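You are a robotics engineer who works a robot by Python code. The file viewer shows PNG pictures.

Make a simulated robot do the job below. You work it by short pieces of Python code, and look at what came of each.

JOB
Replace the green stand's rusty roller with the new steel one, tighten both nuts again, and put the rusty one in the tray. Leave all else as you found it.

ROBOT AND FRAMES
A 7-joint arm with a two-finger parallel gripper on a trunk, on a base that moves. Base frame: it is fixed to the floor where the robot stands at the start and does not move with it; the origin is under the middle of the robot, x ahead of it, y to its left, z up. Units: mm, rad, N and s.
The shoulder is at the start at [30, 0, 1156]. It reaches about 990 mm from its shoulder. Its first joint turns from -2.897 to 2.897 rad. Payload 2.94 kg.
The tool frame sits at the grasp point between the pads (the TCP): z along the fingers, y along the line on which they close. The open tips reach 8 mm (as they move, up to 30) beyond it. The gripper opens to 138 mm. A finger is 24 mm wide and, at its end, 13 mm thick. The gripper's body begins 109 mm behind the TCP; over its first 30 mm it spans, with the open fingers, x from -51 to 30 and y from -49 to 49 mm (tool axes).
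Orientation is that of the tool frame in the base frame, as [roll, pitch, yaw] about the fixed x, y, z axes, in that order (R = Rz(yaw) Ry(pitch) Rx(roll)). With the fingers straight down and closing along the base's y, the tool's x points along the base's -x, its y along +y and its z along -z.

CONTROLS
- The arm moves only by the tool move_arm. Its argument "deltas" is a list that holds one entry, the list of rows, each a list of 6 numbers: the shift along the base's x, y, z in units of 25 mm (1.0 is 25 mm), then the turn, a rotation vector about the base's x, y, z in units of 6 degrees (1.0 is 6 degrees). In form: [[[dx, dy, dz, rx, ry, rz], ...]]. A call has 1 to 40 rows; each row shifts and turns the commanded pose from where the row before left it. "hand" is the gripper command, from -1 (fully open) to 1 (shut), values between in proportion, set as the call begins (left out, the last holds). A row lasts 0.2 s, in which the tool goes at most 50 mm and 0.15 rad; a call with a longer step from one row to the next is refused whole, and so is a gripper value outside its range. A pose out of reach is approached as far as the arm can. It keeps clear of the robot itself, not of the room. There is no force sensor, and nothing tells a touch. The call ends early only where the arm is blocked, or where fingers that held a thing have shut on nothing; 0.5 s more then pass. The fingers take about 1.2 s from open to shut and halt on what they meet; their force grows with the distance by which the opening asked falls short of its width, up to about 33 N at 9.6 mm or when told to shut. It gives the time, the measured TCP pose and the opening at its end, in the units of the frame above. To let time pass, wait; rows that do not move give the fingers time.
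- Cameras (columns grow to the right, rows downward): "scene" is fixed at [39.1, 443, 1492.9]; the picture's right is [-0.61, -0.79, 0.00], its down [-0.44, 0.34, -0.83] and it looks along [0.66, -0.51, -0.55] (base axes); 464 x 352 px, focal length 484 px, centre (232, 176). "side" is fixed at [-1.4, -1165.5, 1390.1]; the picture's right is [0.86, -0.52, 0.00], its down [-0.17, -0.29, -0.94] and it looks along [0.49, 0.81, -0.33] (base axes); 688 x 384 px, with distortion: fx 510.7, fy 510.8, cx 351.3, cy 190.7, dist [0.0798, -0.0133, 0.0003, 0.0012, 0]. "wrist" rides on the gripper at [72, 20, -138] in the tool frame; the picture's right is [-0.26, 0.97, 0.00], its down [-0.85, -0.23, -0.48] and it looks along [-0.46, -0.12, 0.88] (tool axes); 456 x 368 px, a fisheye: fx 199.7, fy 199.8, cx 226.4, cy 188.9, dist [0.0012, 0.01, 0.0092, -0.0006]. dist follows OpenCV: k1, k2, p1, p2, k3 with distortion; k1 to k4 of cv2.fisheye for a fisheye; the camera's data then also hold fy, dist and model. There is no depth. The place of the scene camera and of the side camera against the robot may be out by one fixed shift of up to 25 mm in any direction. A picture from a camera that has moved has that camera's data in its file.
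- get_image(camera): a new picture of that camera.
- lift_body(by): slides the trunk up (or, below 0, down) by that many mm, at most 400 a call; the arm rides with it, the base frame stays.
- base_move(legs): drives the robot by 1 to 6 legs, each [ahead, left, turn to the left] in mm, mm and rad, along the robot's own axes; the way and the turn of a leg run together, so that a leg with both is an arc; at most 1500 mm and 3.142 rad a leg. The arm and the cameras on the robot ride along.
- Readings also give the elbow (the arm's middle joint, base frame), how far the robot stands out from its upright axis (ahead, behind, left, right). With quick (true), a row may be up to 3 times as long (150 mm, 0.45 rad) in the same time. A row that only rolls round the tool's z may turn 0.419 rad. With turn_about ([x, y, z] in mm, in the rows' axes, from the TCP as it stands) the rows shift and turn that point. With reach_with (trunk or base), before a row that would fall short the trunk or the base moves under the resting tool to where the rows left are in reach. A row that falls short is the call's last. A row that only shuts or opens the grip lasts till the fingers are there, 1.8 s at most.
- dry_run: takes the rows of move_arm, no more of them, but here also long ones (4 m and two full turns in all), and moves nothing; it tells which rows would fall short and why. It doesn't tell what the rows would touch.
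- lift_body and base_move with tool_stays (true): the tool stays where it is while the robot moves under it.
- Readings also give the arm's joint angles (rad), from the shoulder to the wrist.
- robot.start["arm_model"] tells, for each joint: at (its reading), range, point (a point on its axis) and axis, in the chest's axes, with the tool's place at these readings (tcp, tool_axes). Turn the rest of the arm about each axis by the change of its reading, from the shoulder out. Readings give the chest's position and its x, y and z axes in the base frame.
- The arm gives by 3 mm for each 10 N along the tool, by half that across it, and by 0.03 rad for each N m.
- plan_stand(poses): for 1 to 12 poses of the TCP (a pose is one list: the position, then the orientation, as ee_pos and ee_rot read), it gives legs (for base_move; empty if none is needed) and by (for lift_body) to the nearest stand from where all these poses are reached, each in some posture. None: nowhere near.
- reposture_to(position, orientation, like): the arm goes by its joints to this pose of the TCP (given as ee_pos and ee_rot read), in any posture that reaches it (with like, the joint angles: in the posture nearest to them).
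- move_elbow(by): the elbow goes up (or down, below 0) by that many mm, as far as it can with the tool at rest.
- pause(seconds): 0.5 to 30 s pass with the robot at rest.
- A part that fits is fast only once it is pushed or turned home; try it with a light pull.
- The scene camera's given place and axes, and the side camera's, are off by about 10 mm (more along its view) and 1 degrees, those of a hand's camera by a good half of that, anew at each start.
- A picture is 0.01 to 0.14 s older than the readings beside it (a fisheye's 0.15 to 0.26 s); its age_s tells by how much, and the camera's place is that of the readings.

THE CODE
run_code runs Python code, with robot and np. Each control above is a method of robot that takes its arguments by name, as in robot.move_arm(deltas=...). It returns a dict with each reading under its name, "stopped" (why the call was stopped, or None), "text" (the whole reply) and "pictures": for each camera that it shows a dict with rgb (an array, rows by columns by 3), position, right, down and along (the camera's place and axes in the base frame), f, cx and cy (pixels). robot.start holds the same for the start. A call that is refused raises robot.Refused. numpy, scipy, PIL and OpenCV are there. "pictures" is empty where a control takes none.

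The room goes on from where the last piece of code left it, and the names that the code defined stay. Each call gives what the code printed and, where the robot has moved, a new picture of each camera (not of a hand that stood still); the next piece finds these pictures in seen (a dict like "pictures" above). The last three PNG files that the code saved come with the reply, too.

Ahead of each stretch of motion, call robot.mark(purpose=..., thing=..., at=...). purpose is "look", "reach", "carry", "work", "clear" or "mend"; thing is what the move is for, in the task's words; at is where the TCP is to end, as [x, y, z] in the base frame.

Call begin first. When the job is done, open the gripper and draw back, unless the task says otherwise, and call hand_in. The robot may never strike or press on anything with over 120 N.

Request:
begin()

```text
The code runs in /workdir/runs/start0.
time: 0.0
ee_pos: [433.0, 20.2, 1100.1]
ee_rot: [3.141, -0.002, 3.141]
opening: 137.9
joint angles: [-0.195, 0.127, -0.155, 1.946, 0.023, 1.07, 0.03]
elbow: [106.7, 11.1, 1509.5]
trunk travel left (down, up): [-377.0, 77.0]
robot x, y, heading: [4.0, 1.8, 0.004]
stands out: [483.0, 283.0, 283.0, 283.0]
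chest position: [-1.4, -0.6, 1155.8]
chest axes: [[1.0, 0.0, 0.0], [0.0, 1.0, 0.0], [0.0, 0.0, 1.0]]
at 0 s; pictures: scene, wrist, side
```

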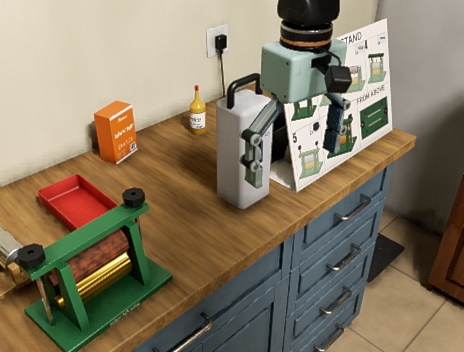

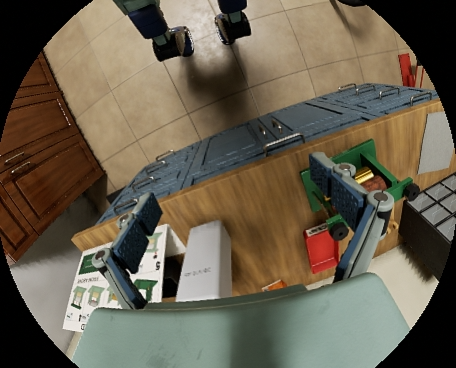

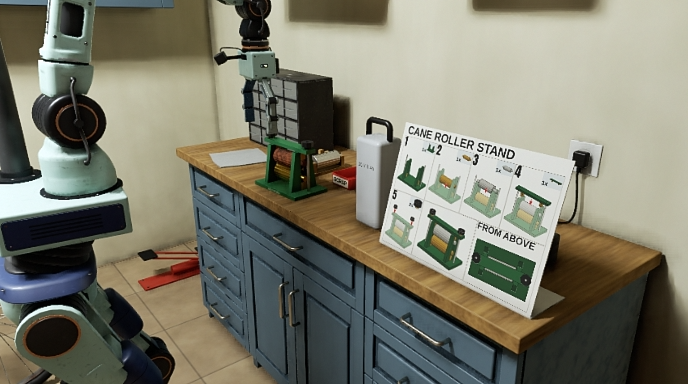

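```python
from PIL import Image
import cv2
print(robot.start.keys())
print(robot.start['arm_model'])
P=robot.start['pictures']
for k,v in P.items():
    print(k,{a:b for a,b in v.items() if a!='rgb'})
def crop(p,box,s,name):
    im=Image.fromarray(p['rgb'] if isinstance(p,dict) else p).crop(box)
    im=im.resize((im.width*s,im.height*s),Image.LANCZOS); im.save(name)
crop(P['side'],(370,110,590,330),5,'a.png')
crop(P['side'],(230,110,380,220),7,'b.png')
crop(P['scene'],(0,160,200,352),5,'c.png')
```

```text
dict_keys(['stopped', 'text', 'time', 'ee_pos', 'ee_rot', 'opening', 'joint angles', 'elbow', 'trunk travel left (down, up)', 'robot x, y, heading', 'stands out', 'chest position', 'chest axes', 'pictures', 'arm_model'])
{'at': [-0.1953, 0.12723, -0.15586, 1.94604, 0.02269, 1.06989, 0.02985], 'range': [[-2.86234, 2.86234], [-1.46608, 2.05949], [-2.56563, 2.56563], [0.03491, 2.56563], [-2.86234, 2.86234], [-2.00713, 2.00713], [-3.00197, 3.00197]], 'point': [[30.0, 0.0, -140.0], [30.0, 0.0, 0.0], [43.5, 2.7, 107.1], [108.8, 10.2, 352.8], [223.3, 14.4, 329.0], [432.0, 20.6, 214.7], [432.0, 20.6, 144.7]], 'axis': [[0.0, 0.0, -1.0], [-0.1941, 0.981, 0.0], [0.1246, 0.0246, 0.9919], [-0.0408, 0.999, -0.0197], [0.8768, 0.0263, -0.4802], [-0.0299, 0.9996, 0.0001], [0.0, 0.0001, -1.0]], 'slides': [False, False, False, False, False, False, False], 'tcp': [432.0, 20.7, -57.3], 'tool_axes': [[-1.0, 0.0, 0.0], [0.0, 1.0, 0.0001], [0.0, 0.0001, -1.0]]}
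scene {'position': array([  39.1,  443. , 1492.9]), 'right': array([-0.6126, -0.7904,  0.    ]), 'down': array([-0.4386,  0.34  , -0.8319]), 'along': array([ 0.6575, -0.5096, -0.5549]), 'f': 483.6, 'cx': 232.0, 'cy': 176.0, 'age_s': 0.104}
wrist {'position': array([ 359.1,   40.8, 1237.2]), 'right': array([0.2613, 0.9653, 0.0013]), 'down': array([ 0.8491, -0.2305,  0.4753]), 'along': array([ 0.4591, -0.1231, -0.8798]), 'f': 199.7, 'cx': 226.4, 'cy': 188.9, 'fy': 199.8, 'dist': array([ 0.0012,  0.01  ,  0.0092, -0.0006]), 'model': 'fisheye', 'age_s': 0.212}
side {'position': array([   -1.4, -1165.5,  1390.1]), 'right': array([ 0.8555, -0.5178,  0.    ]), 'down': array([-0.1729, -0.2857, -0.9426]), 'along': array([ 0.488 ,  0.8064, -0.3339]), 'f': 510.7, 'cx': 351.3, 'cy': 190.7, 'fy': 510.8, 'dist': array([ 0.0798, -0.0133,  0.0003,  0.0012,  0.    ]), 'model': 'radial', 'age_s': 0.082}
at 0 s; pictures: a.png, b.png, c.png
```

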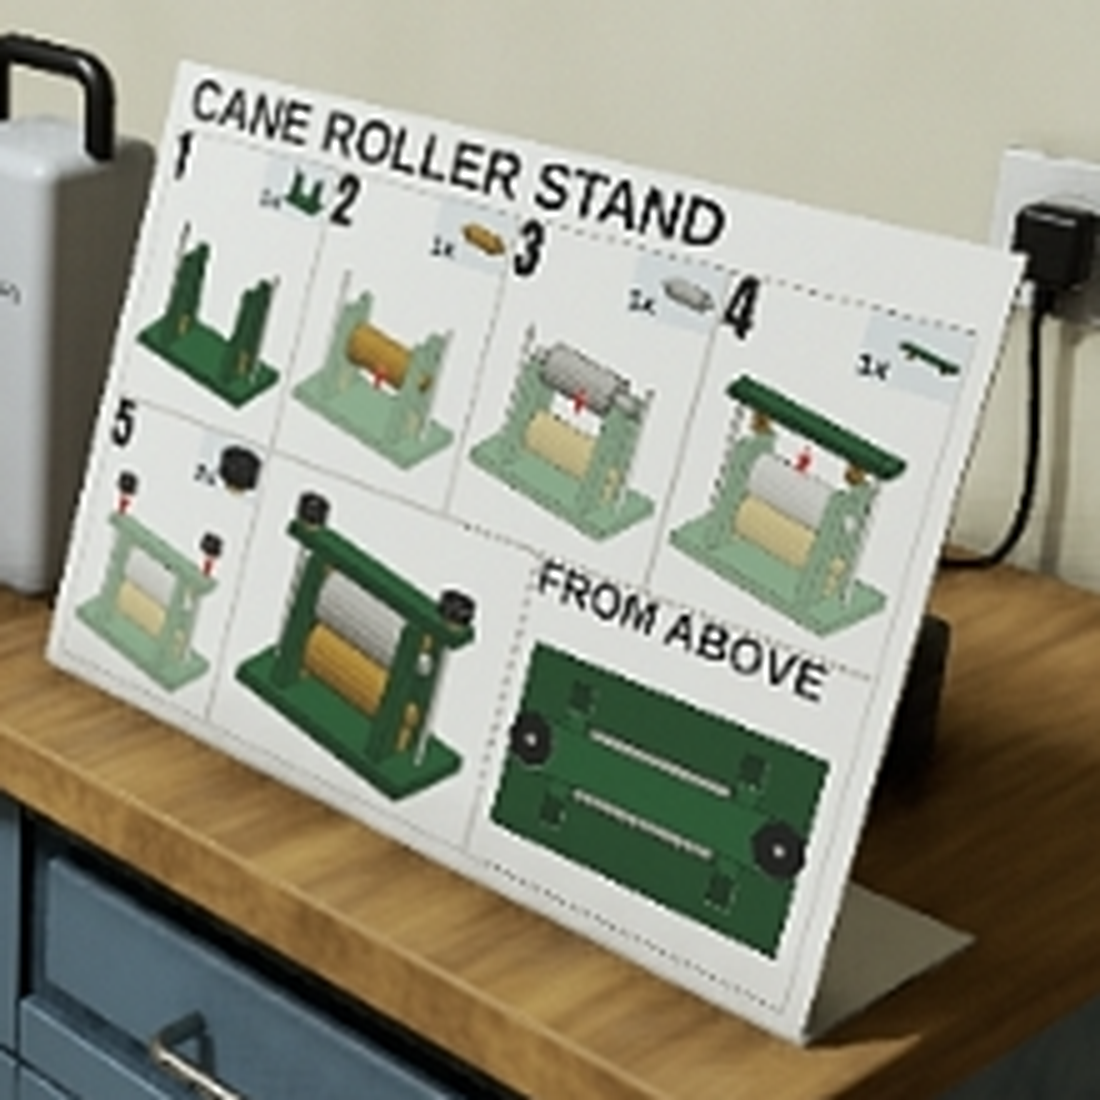

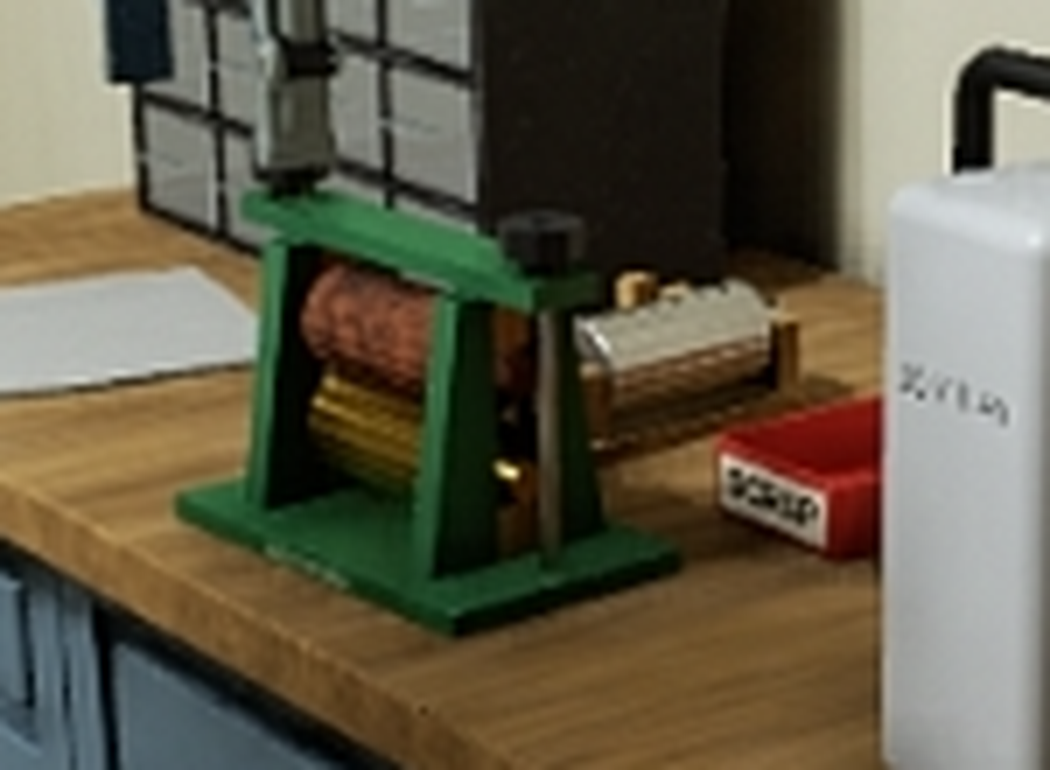

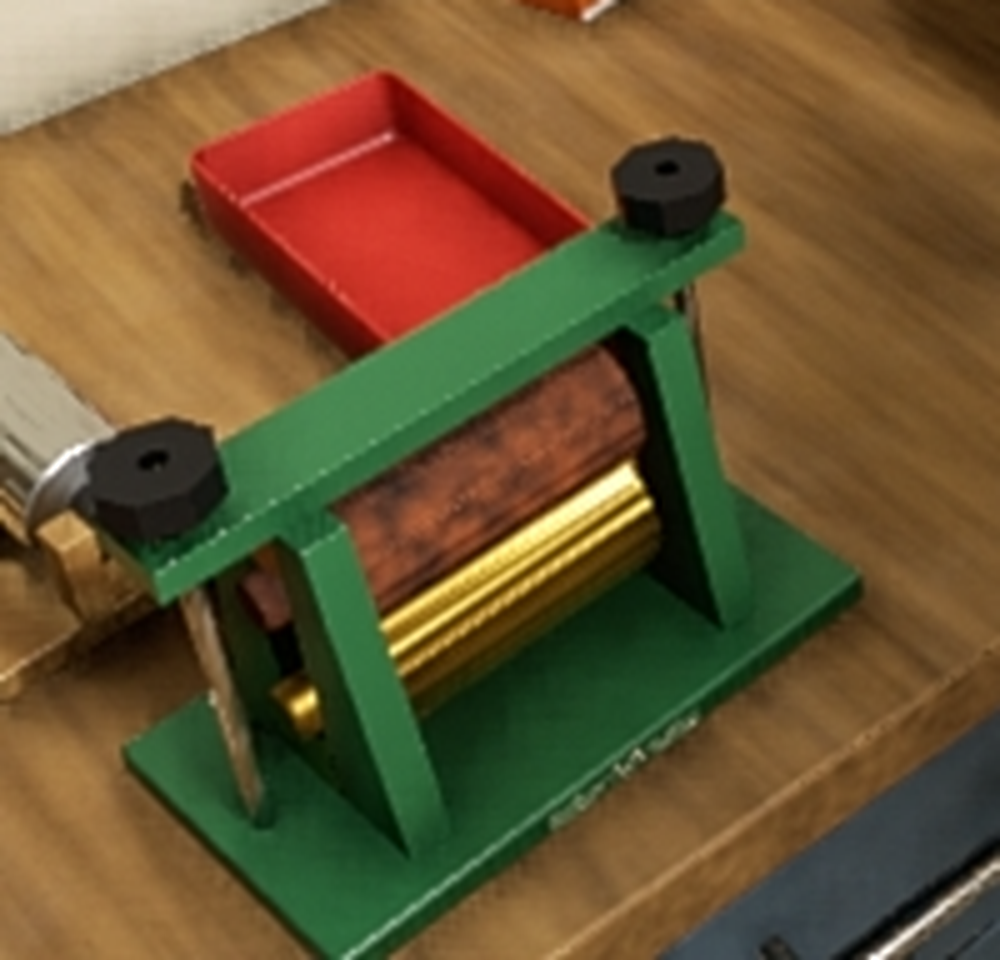

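```python
from scipy.spatial.transform import Rotation as Rot
from scipy.optimize import least_squares
def Kd(p):
    K=np.array([[p['f'],0,p['cx']],[0,p.get('fy',p['f']),p['cy']],[0,0,1.]]); return K
def Rc(p): return np.array([p['right'],p['down'],p['along']])
def ray(p,uv):
    K=Kd(p); a=np.array(uv,float).reshape(1,1,2)
    if p.get('model')=='fisheye': n=cv2.fisheye.undistortPoints(a,K,np.array(p['dist'],float).reshape(4,1))[0,0]
    elif p.get('model')=='radial': n=cv2.undistortPoints(a,K,np.array(p['dist'],float))[0,0]
    else: n=np.array([(uv[0]-p['cx'])/p['f'],(uv[1]-p['cy'])/p['f']])
    d=Rc(p).T@np.array([n[0],n[1],1.]); return np.array(p['position'],float),d/np.linalg.norm(d)
def proj(p,X):
    X=np.array(X,float).reshape(-1,3); c=(X-p['position'])@Rc(p).T; K=Kd(p)
    if p.get('model')=='fisheye':
        r=np.hypot(c[:,0],c[:,1]); th=np.arctan2(r,c[:,2]); k=p['dist']
        td=th*(1+k[0]*th**2+k[1]*th**4+k[2]*th**6+k[3]*th**8); s=td/np.maximum(r,1e-9)
        return np.c_[K[0,0]*c[:,0]*s+K[0,2],K[1,1]*c[:,1]*s+K[1,2]]
    d=np.array(p['dist'],float) if 'dist' in p else np.zeros(5)
    return cv2.projectPoints(c.reshape(-1,1,3),np.zeros(3),np.zeros(3),K,d)[0].reshape(-1,2)
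def tri(*obs):
    A=np.zeros((3,3));b=np.zeros(3);rs=[ray(p,uv) for p,uv in obs]
    for o,d in rs:
        M=np.eye(3)-np.outer(d,d);A+=M;b+=M@o
    X=np.linalg.solve(A,b)
    return X.round(1),[round(float(np.linalg.norm(np.cross(X-o,d))),1) for o,d in rs]
def onz(p,uv,z):
    o,d=ray(p,uv); return (o+d*(z-o[2])/d[2]).round(1)
S=P['scene'];D=P['side'];W=P['wrist']
sc=lambda x,y:(x/5-.5,160+y/5-.5)
sd=lambda x,y:(230+x/7-.5,110+y/7-.5)
print('nutR',tri((S,sc(667,168)),(D,sd(541,218))))
print('base FR top',tri((S,sc(862,575)),(D,sd(452,614))))
print('base FL top',tri((S,sc(338,960)),(D,sd(177,497))))
print('bar FR top',tri((S,sc(744,224)),(D,sd(532,284))))
print('bar FL top',tri((S,sc(158,574)),(D,sd(243,197))))
print('rod R foot', onz(D,sd(548,570),890))
crop(W,(280,110,456,290),6,'a.png')
crop(D,(410,200,540,310),8,'b.png')
crop(D,(385,135,570,245),6,'c.png')
```

```text
nutR (array([ 654.6,  173.7, 1023. ]), [1.0, 1.0])
base FR top (array([595.1, 147. , 864.2]), [2.4, 2.4])
base FL top (array([553.8, 357.8, 864.4]), [3.1, 3.1])
bar FR top (array([ 640.4,  155.2, 1000. ]), [0.8, 0.8])
bar FL top (array([597.3, 366.9, 999.6]), [1.6, 1.6])
rod R foot [619.5 106.6 890. ]
at 0 s; pictures: a.png, b.png, c.png
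```

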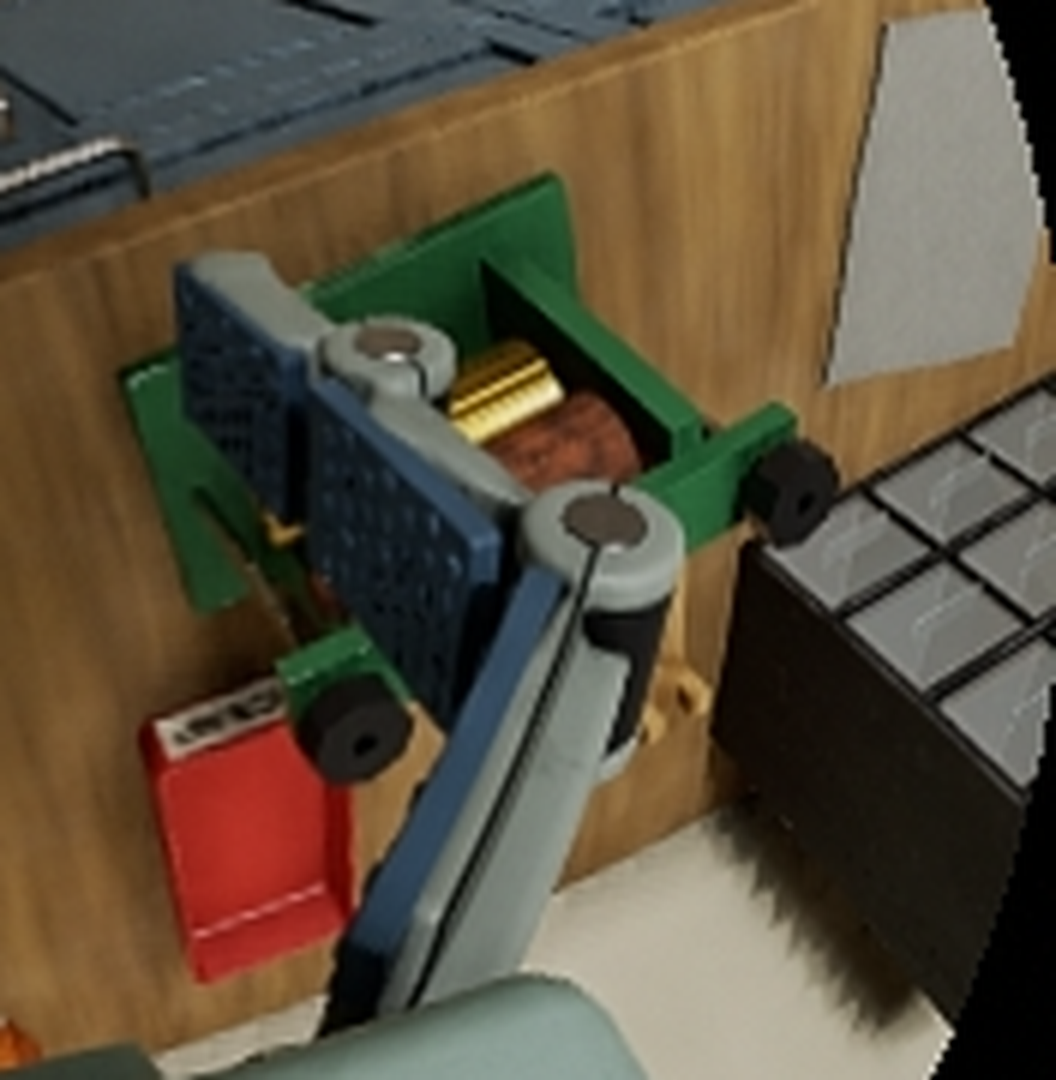

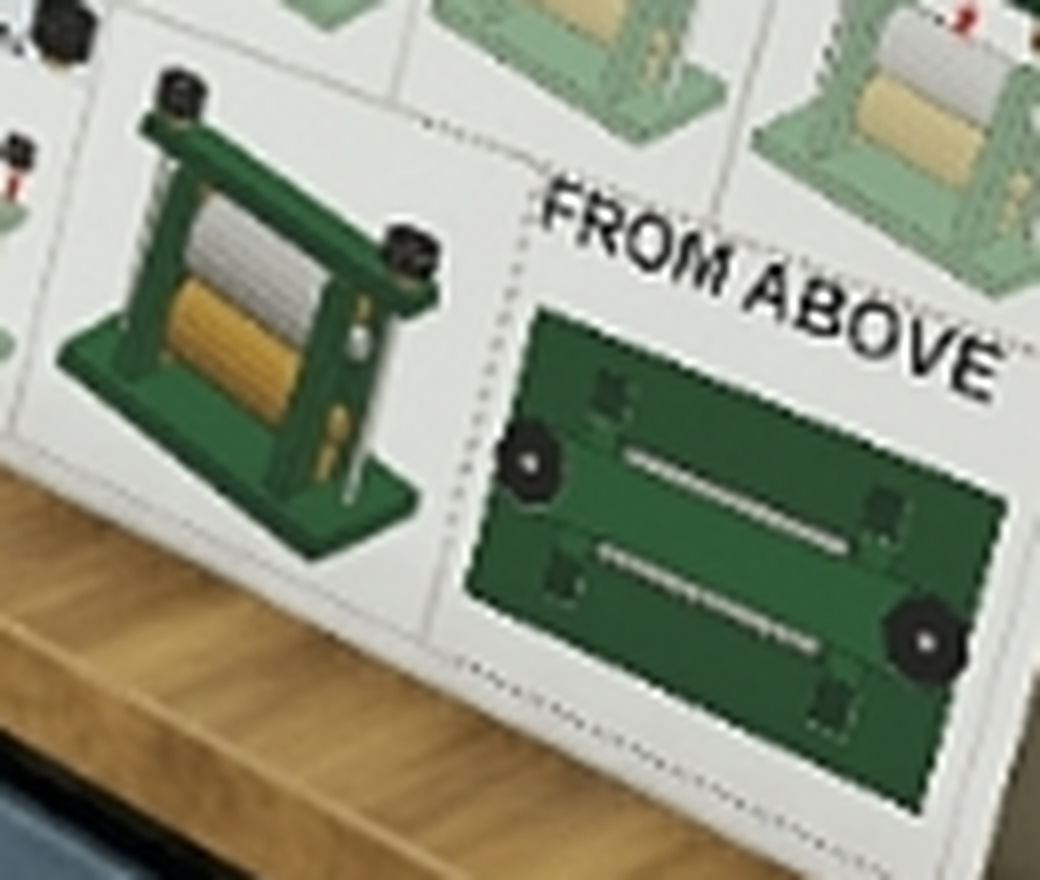

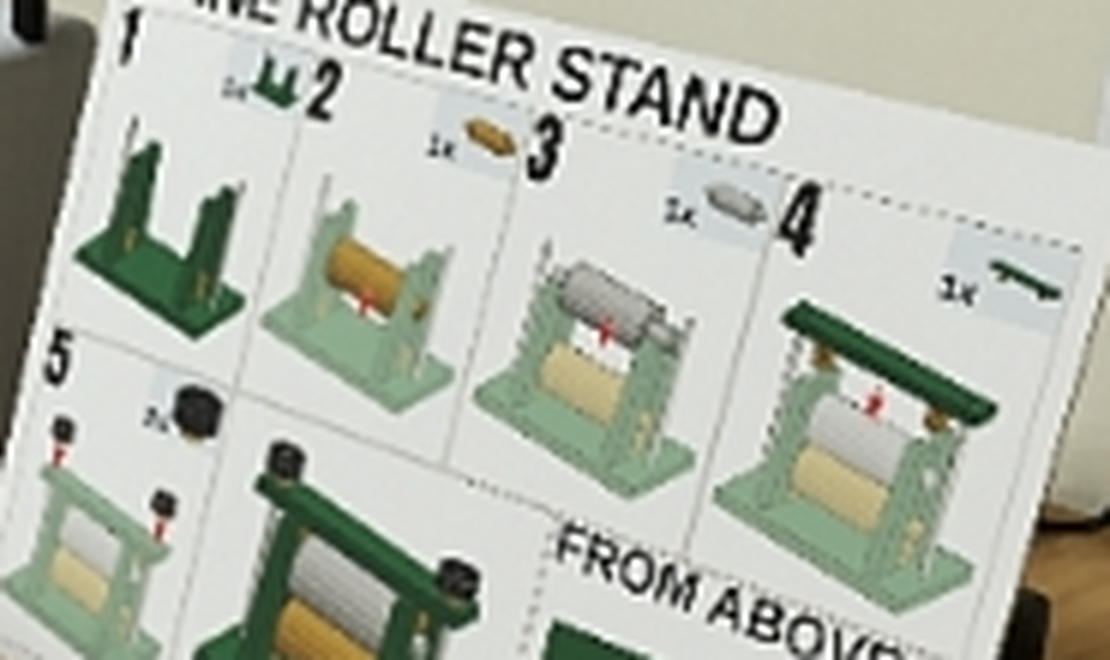

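```python
wr=lambda x,y:(280+x/6-.5,110+y/6-.5)
print('nutR',tri((S,sc(667,168)),(D,sd(541,218)),(W,wr(365,742))),tri((S,sc(667,168)),(W,wr(365,742))))
print('nutL',tri((S,sc(153,460)),(W,wr(805,498))),onz(S,sc(153,460),1023),onz(W,wr(805,498),1023))
print('nutR w',onz(W,wr(365,742),1023))
print('baseFR',tri((S,sc(862,575)),(D,sd(452,614)),(W,wr(125,385))))
print('baseFL',tri((S,sc(338,960)),(D,sd(177,497)),(W,wr(562,185))))
print('base BL',onz(S,sc(123,752),864),'BR',onz(D,sd(680,553),864))
print('base FR bottom',tri((S,sc(860,600)),(D,sd(453,637))))
print('tray BR',tri((S,sc(385,70)),(W,wr(200,982))),'BL',tri((S,sc(190,160)),(W,wr(352,930))))
print('tray FL', onz(D,sd(718,440),880),'FR',onz(D,sd(835,480),880),tri((D,sd(835,480)),(W,wr(155,765))))
print('steel near end',tri((S,sc(80,495)),(D,sd(590,365))))
for z in (880,900,920): print('steel far end',onz(D,sd(760,320),z), onz(D,sd(590,365),z))
print('organizer', onz(W,wr(748,545),852),onz(W,wr(712,735),852),onz(D,sd(140,210),852))
print('paper',onz(W,wr(828,385),852),onz(W,wr(886,25),852),onz(W,wr(1015,345),852))
print('counter edge',onz(S,(200,290),852),onz(S,(300,224),852),onz(S,(415,136),852),onz(D,(177,150),852))
print('wall',onz(S,(0,186),852),onz(S,(180,115),852))
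print('canister',onz(S,(243,210),852),onz(S,(218,195),852),onz(S,(269,195),852))
print('orange',onz(S,(116,165),852),onz(S,(137,149),852))
```

```text
nutR (array([ 643.4,  176.9, 1015.9]), [13.6, 12.8, 25.8]) (array([ 627. ,  178.7, 1021.8]), [18.9, 18.9])
nutL (array([ 595.8,  355.5, 1017. ]), [19.3, 19.3]) [ 618.8  356.2 1023. ] [ 563.8  325.8 1023. ]
nutR w [ 597.6  167.4 1023. ]
baseFR (array([583.2, 149.5, 862.8]), [12.2, 10.2, 20.8])
baseFL (array([541.8, 354.4, 863.5]), [13.6, 7.9, 19.9])
base BL [679.4 382.4 864. ] BR [712.3 162.6 864. ]
base FR bottom (array([595.6, 148.6, 852.8]), [2.0, 2.0])
tray BR (array([919.7, 174.4, 899. ]), [23.5, 23.5]) BL (array([914.7, 262.6, 895.8]), [20.8, 20.8])
tray FL [784. 256. 880.] FR [800.2 174.7 880. ] (array([768.6, 151. , 875.3]), [21.8, 21.8])
steel near end (array([770.8, 359.5, 895.1]), [2.2, 2.2])
steel far end [906.6 430.1 880. ] [790.2 400.8 880. ]
steel far end [871.  367.5 900. ] [759.2 339.3 900. ]
steel far end [835.4 304.9 920. ] [728.2 277.9 920. ]
organizer [744.7 512.2 852. ] [886.7 528.4 852. ] [751.2 939.7 852. ]
paper [659.9 552.3 852. ] [480.3 564.  852. ] [676.2 737.1 852. ]
counter edge [546.6 121.1 852. ] [ 569.8 -147.2  852. ] [ 648.2 -660.3  852. ] [438.5 917.8 852. ]
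wall [1094.7  304.8  852. ] [1148.2 -222.9  852. ]
canister [679.3 -83.3 852. ] [756.8 -73.3 852. ] [ 686.3 -164.2  852. ]
orange [1012.9   51.1  852. ] [1050.4  -27.6  852. ]
at 0 s; pictures: none, as the robot has not moved
```

```python
for z in (820,835,852):
    print(z,[onz(W,uv,z) for uv in [(72,237),(160,199),(280,153),(400,110)]])
for z in (985,1000,1023):
    a,b=onz(W,wr(365,742),z),onz(W,wr(805,498),z); print(z,a,b,np.linalg.norm(a-b))
a,b=onz(S,sc(667,168),1023),onz(S,sc(153,460),1023);print(np.linalg.norm(a-b))
for z in (825,840,864):
    a,b=onz(W,wr(125,385),z),onz(W,wr(562,185),z); print(z,a,b,np.linalg.norm(a-b))
pi=np.pi
print(robot.plan_stand(poses=[[630,180,1000,pi,0,pi],[590,360,1000,pi,0,pi],[800,360,880,pi,0,pi/2],[840,210,870,pi,0,pi/2],[800,360,1060,pi,0,pi/2],[840,210,1060,pi,0,pi/2]])['text'])
crop(W,(0,0,456,368),2,'a.png')
crop(D,(0,0,688,384),2,'b.png')
crop(S,(0,0,464,352),2,'c.png')
```

```text
820 [array([ 621.6, -612.8,  820. ]), array([ 560.8, -187.9,  820. ]), array([520.2, 121.9, 820. ]), array([469.5, 481.7, 820. ])]
835 [array([ 612.2, -589.3,  835. ]), array([ 553.5, -179.6,  835. ]), array([514.4, 119. , 835. ]), array([465.5, 465.8, 835. ])]
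852 [array([ 601.5, -562.6,  852. ]), array([ 545.3, -170.3,  852. ]), array([507.8, 115.7, 852. ]), array([461. , 447.9, 852. ])]
985 [639.9 189.8 985. ] [600.1 376.3 985. ] 190.69947561543003
1000 [ 623.2  181.  1000. ] [ 585.8  356.4 1000. ] 179.34302328220073
1023 [ 597.6  167.4 1023. ] [ 563.8  325.8 1023. ] 161.96604582442583
186.90066880565195
825 [580.5 162.4 825. ] [536.8 377.1 825. ] 219.10221358991336
840 [572.4 158.  840. ] [530.4 364.8 840. ] 211.02189459864113
864 [559.5 150.9 864. ] [520.  345.2 864. ] 198.2744058117436
legs: [[225.0, 300.0, 0.0]]
by: 0.0
at 0 s; pictures: scene, wrist, side, a.png, b.png, c.png
```

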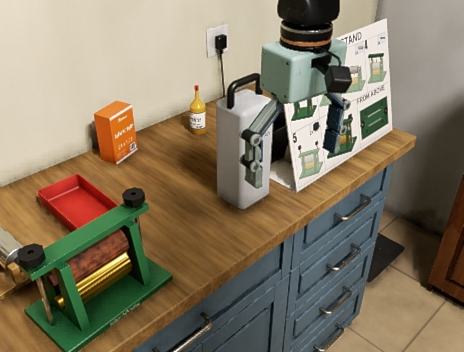

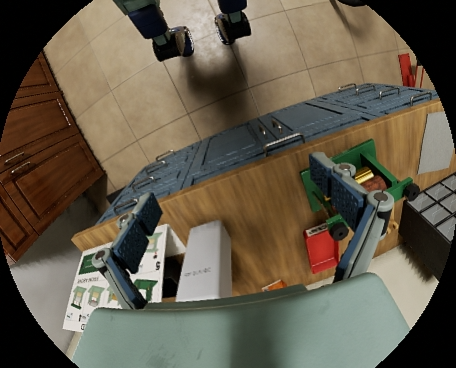

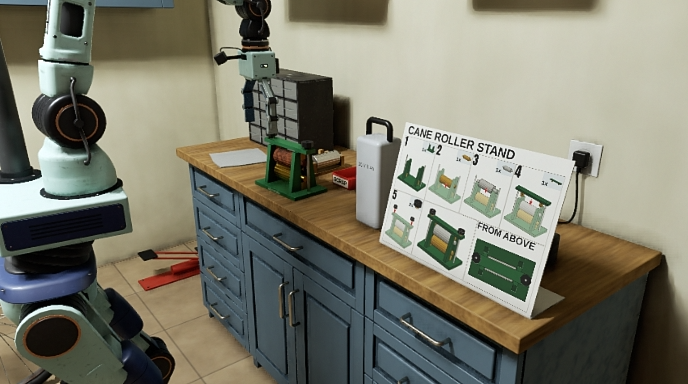

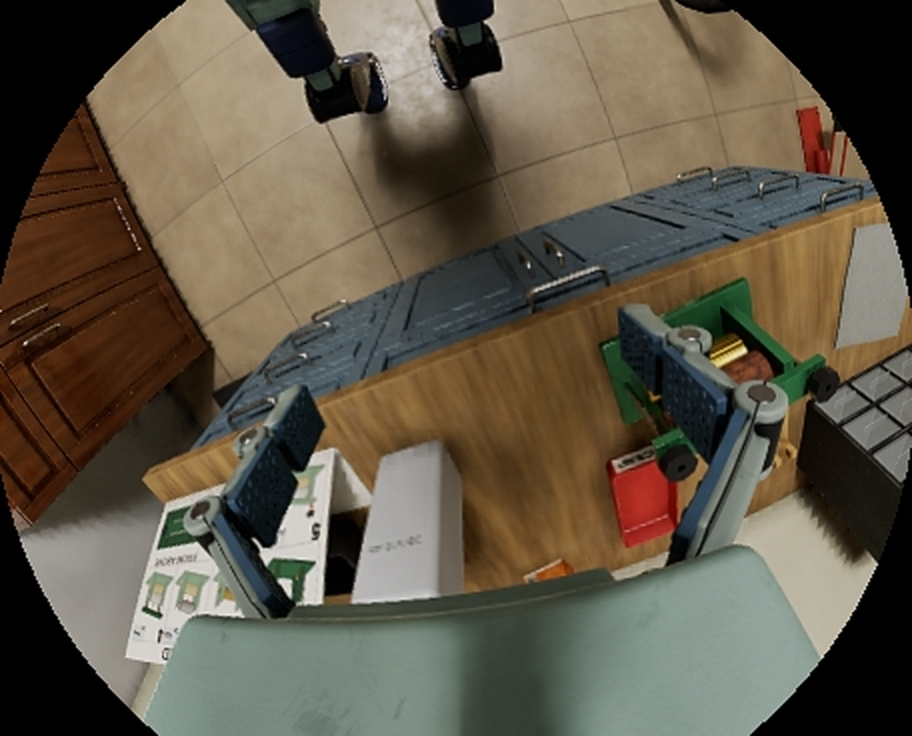

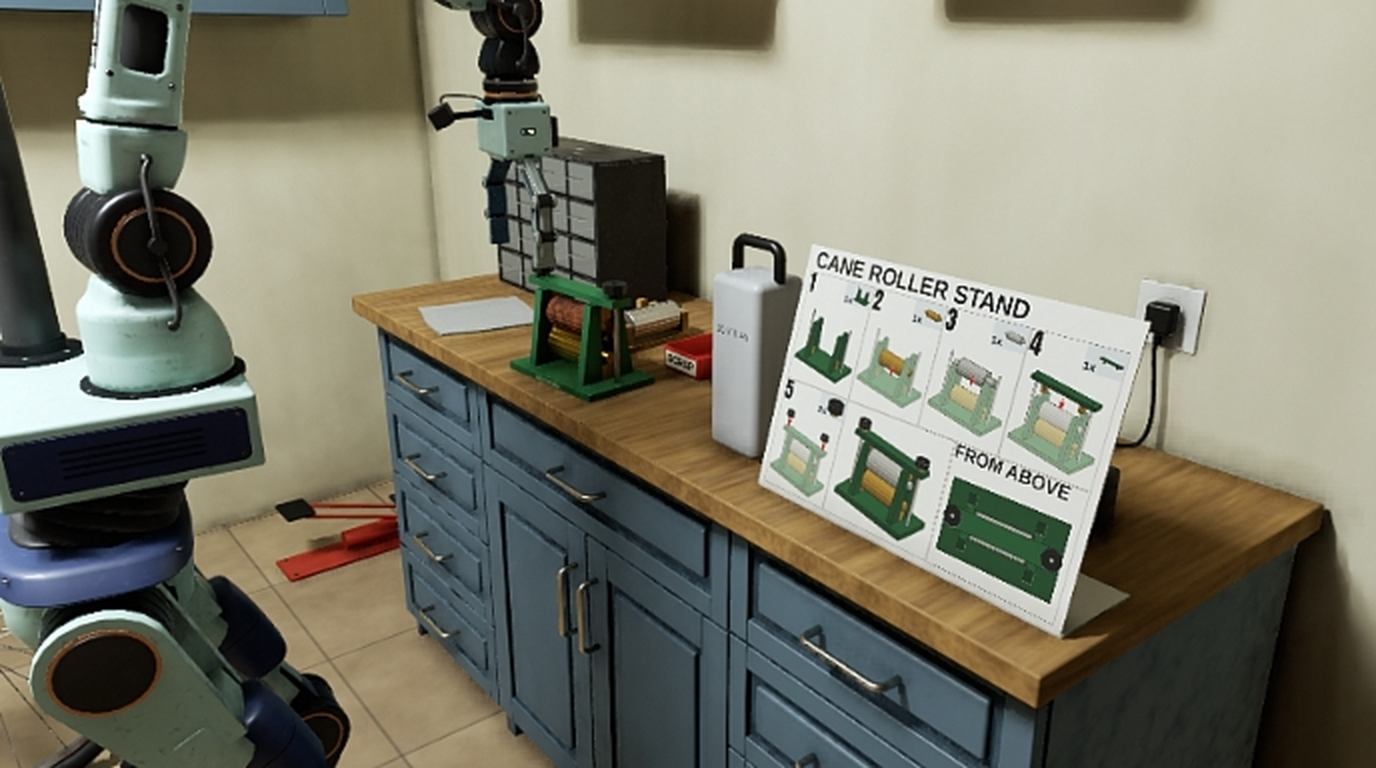

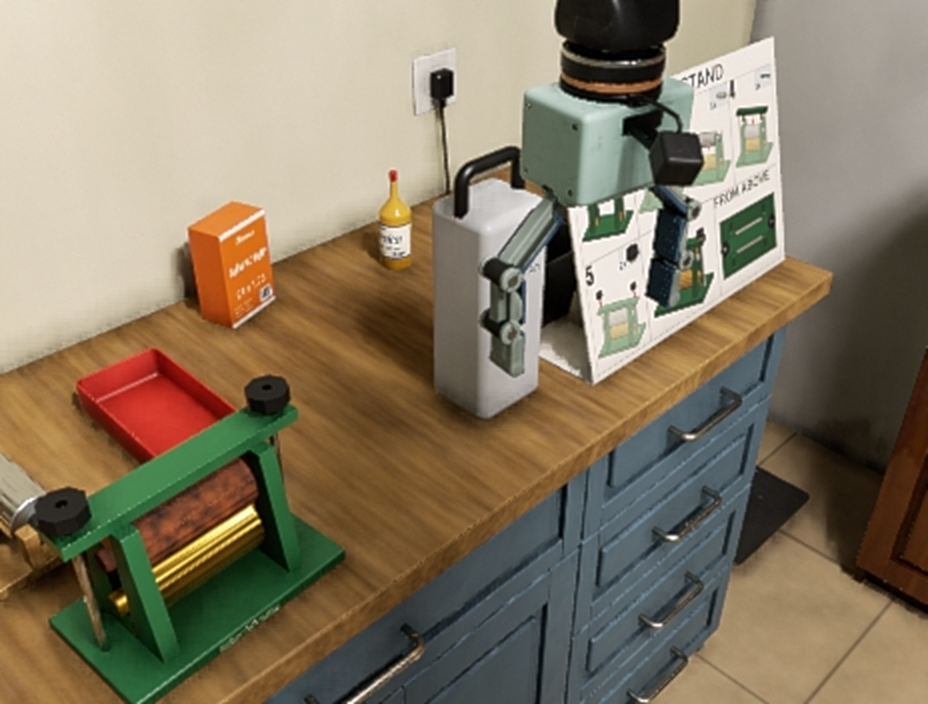

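```python
LOG=[dict(r={k:v for k,v in robot.start.items() if k!='pictures'},wrist=W,scene=S,side=D)]
def snap(r):
    e=dict(r={k:v for k,v in r.items() if k!='pictures'})
    for c in ('wrist','scene','side'):
        g=robot.get_image(camera=c); e[c]=g['pictures'][c]
    LOG.append(e); print('snap',len(LOG)-1); return e
robot.mark(purpose='reach',thing='nuts of the green stand',at=[600,255,1100])
r=robot.base_move(legs=[[168,235,0]])
print(r['text'])
e=snap(r)
crop(e['wrist'],(100,90,380,320),4,'a.png')
```

```text
time: 2.9
ee_pos: [598.5, 256.6, 1099.4]
ee_rot: [-3.141, -0.001, -3.138]
opening: 137.9
joint angles: [-0.195, 0.127, -0.155, 1.946, 0.023, 1.07, 0.03]
elbow: [273.3, 244.0, 1507.3]
trunk travel left (down, up): [-377.0, 77.0]
robot x, y, heading: [164.6, 234.3, 0.006]
stands out: [483.0, 283.0, 283.0, 283.0]
chest position: [166.3, 234.8, 1156.4]
chest axes: [[1.0, 0.0029, -0.0001], [-0.0029, 1.0, -0.0001], [0.0001, 0.0001, 1.0]]
snap 1
at 3 s; pictures: scene, wrist, side, a.png
```

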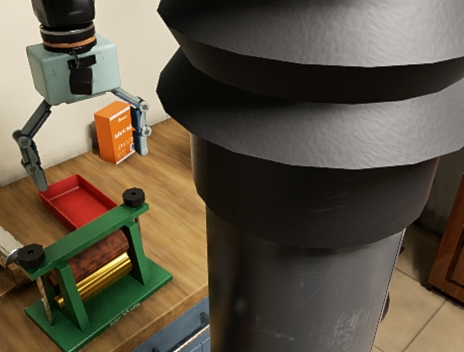

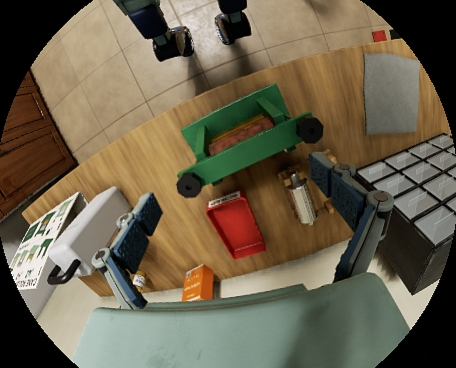

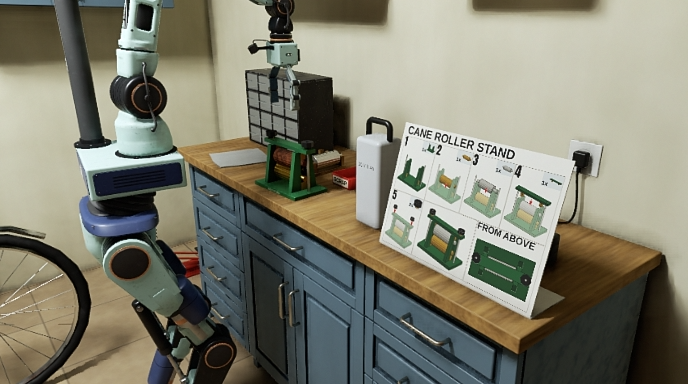

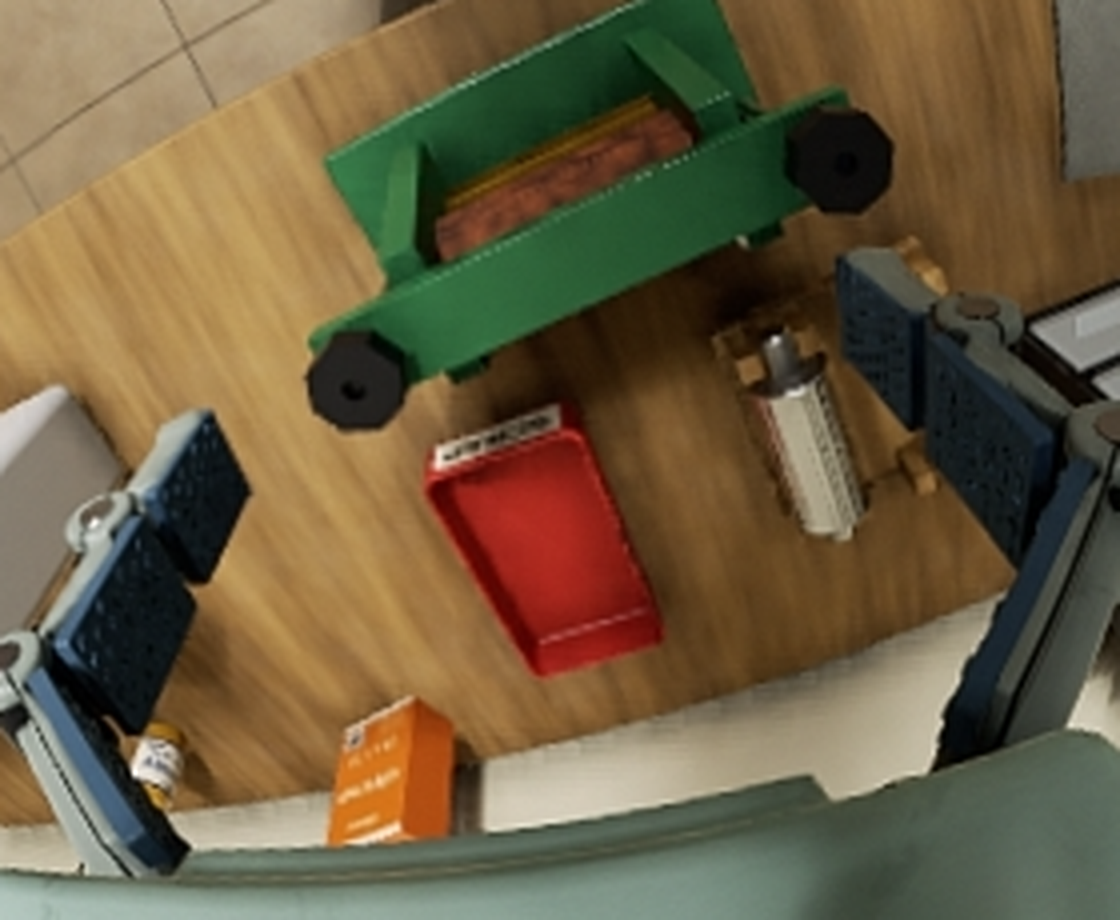

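```python
from PIL import ImageDraw
W1=LOG[1]['wrist']
w1=lambda x,y:(100+x/4-.5,90+y/4-.5)
print('nutR',tri((W,wr(365,742)),(W1,w1(353,389))))
print('nutL',tri((W,wr(805,498)),(W1,w1(846,162))))
print('baseFR',tri((W,wr(125,385)),(W1,w1(326,162))))
print('trayBR',tri((W,wr(200,982)),(W1,w1(538,676))),'BL',tri((W,wr(352,930)),(W1,w1(663,640))))
def pose(r): return np.array(r['ee_pos'],float),Rot.from_euler('xyz',r['ee_rot']).as_matrix()
def view(p,box,s,name,pts=None,lines=None,gain=1.0,grid=False):
    a=np.clip(255*(p['rgb']/255.)**(1/gain),0,255).astype(np.uint8)
    im=Image.fromarray(a).crop(box); im=im.resize((im.width*s,im.height*s),Image.BICUBIC); d=ImageDraw.Draw(im)
    f=lambda uv:((uv[0]+.5-box[0])*s,(uv[1]+.5-box[1])*s)
    if pts is not None:
        for uv in proj(p,pts):
            x,y=f(uv); d.ellipse([x-2,y-2,x+2,y+2],fill=(255,0,255))
    if lines is not None:
        for L in lines: d.line([f(uv) for uv in proj(p,L)],fill=(255,255,0),width=1)
    if name: im.save(name)
    return im
t,R=pose(LOG[1]['r'])
for k in (0,1):
    t,R=pose(LOG[k]['r']);w=LOG[k]['wrist']
    print(R.T@(w['position']-t),(Rc(w)@R).round(4))
tips=np.array([[sx*12,sy*69,8] for sx in(-1,1) for sy in (-1,1)])
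print(proj(W1,t+tips@R.T))
view(W1,(90,180,180,290),10,'a.png',pts=t+tips@R.T,gain=1.5)
view(W1,(295,140,395,250),10,'b.png',pts=t+tips@R.T,gain=1.5)
view(LOG[1]['scene'],(0,60,170,210),6,'c.png',pts=t+tips@R.T)
```

```text
nutR (array([637.4, 188.3, 987.5]), [0.2, 0.2])
nutL (array([598.2, 372.6, 987.5]), [0.6, 0.6])
baseFR (array([579. , 162.2, 826.8]), [0.6, 0.6])
trayBR (array([948. , 184.1, 852.3]), [0.1, 0.1]) BL (array([932.7, 275.3, 857.7]), [1.3, 1.3])
[  74.18624768   20.63736071 -136.93969475] [[-0.2607  0.9655 -0.0012]
 [-0.8483 -0.2297 -0.4771]
 [-0.4609 -0.1233  0.8788]]
[  73.16851291   19.38075222 -137.93841076] [[-2.635e-01  9.647e-01 -2.000e-04]
 [-8.489e-01 -2.320e-01 -4.748e-01]
 [-4.581e-01 -1.249e-01  8.800e-01]]
[[159.11273235 214.08519958]
 [308.45098313 178.96160866]
 [148.15595918 192.45336062]
 [305.96635727 152.94711757]]
at 3 s; pictures: a.png, b.png, c.png
```

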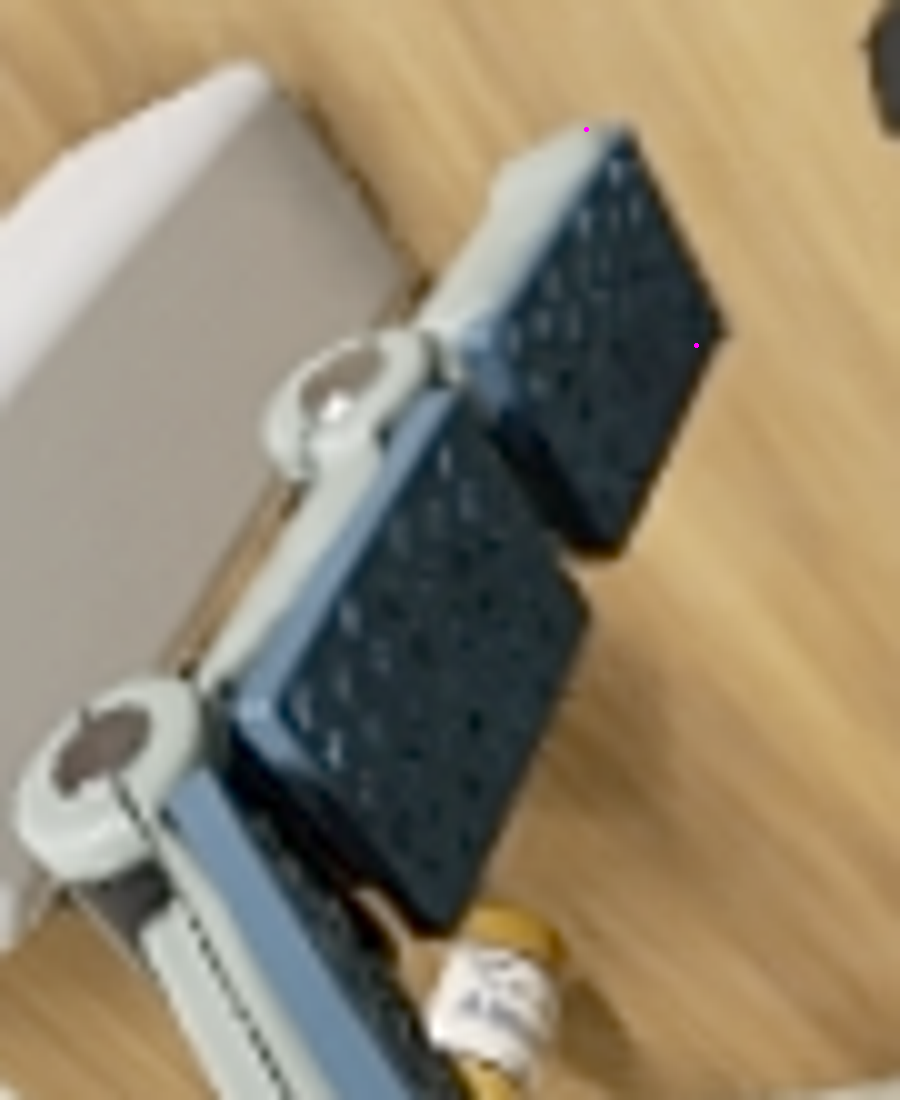

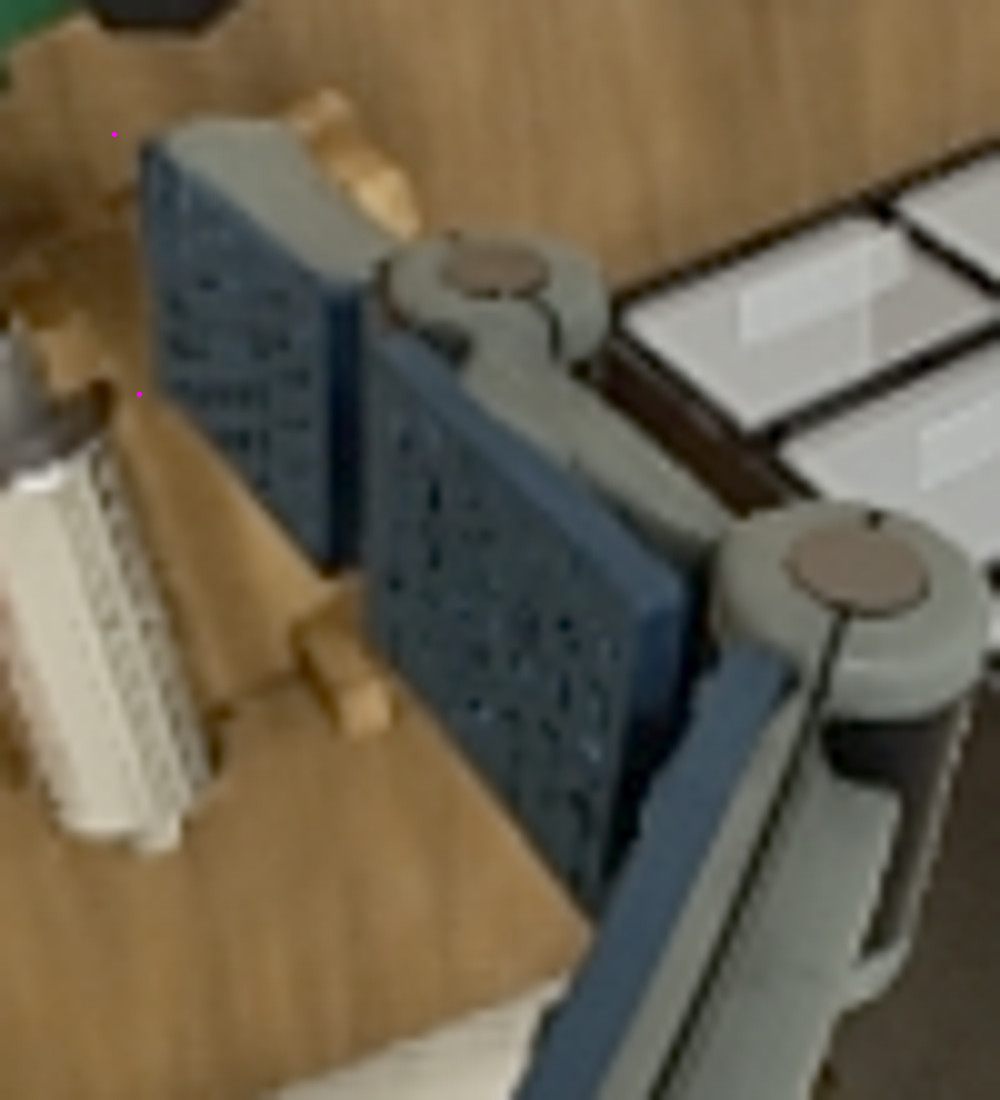

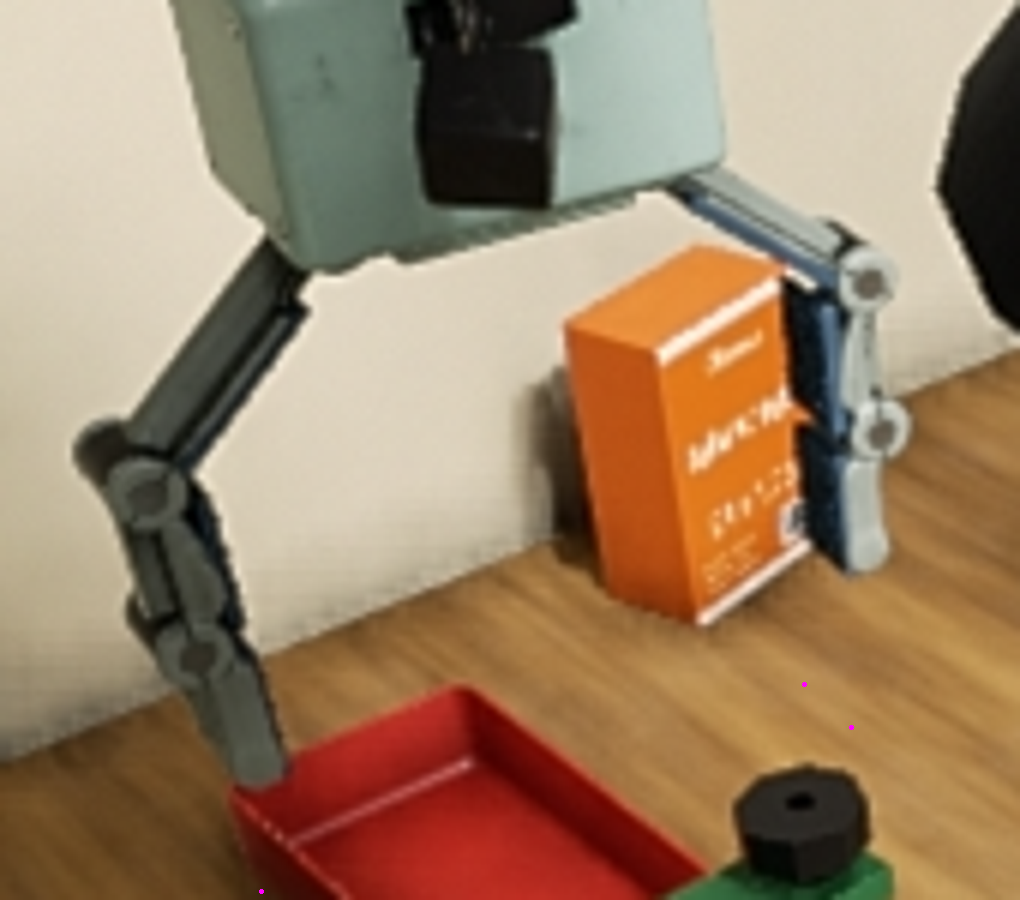

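```python
def rect(p,c,half,s=6,ex=(0,-1,0),ey=(-1,0,0),gain=1.0,grid=10,name=None):
    # picture right = ex, down = ey
    hx,hy=half if hasattr(half,'__len__') else (half,half)
    nx,ny=int(2*hx*s),int(2*hy*s)
    U,V=np.meshgrid((np.arange(nx)+.5)/s-hx,(np.arange(ny)+.5)/s-hy)
    X=np.array(c,float)+U[...,None]*np.array(ex,float)+V[...,None]*np.array(ey,float)
    uv=proj(p,X.reshape(-1,3)).astype(np.float32).reshape(ny,nx,2)
    a=np.clip(255*(p['rgb']/255.)**(1/gain),0,255).astype(np.uint8)
    im=Image.fromarray(cv2.remap(a,uv[...,0],uv[...,1],cv2.INTER_CUBIC)); d=ImageDraw.Draw(im)
    if grid:
        for gx in np.arange(-(hx//grid)*grid,hx+.01,grid):
            for gy in np.arange(-(hy//grid)*grid,hy+.01,grid):
                x,y=(gx+hx)*s,(gy+hy)*s; k=6 if gx==0 and gy==0 else 2
                d.line([x-k,y,x+k,y],fill=(255,0,255)); d.line([x,y-k,x,y+k],fill=(255,0,255))
    if name: im.save(name)
    return im
def hcat(ims,name):
    w=sum(i.width for i in ims);h=max(i.height for i in ims);o=Image.new('RGB',(w,h));x=0
    for i in ims:o.paste(i,(x,0));x+=i.width
    if name:o.save(name)
    return o
def vcat(ims,name):
    w=max(i.width for i in ims);h=sum(i.height for i in ims);o=Image.new('RGB',(w,h));y=0
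    for i in ims:o.paste(i,(0,y));y+=i.height
    if name:o.save(name)
    return o
NR=np.array([637.4,188.3,987.5]);NL=np.array([598.2,372.6,987.5])
hcat([rect(W1,NL,30,9,gain=1.8),rect(W1,NR,30,9,gain=1.8)],'a.png')
hcat([rect(S,onz(S,sc(153,460),1023),30,9,gain=1.8),rect(S,onz(S,sc(667,168),1023),30,9,gain=1.8)],'b.png')
rect(W1,[760,300,825],(300,280),2,grid=50,name='c.png',gain=1.2)
```

```text
at 3 s; pictures: a.png, b.png, c.png
```

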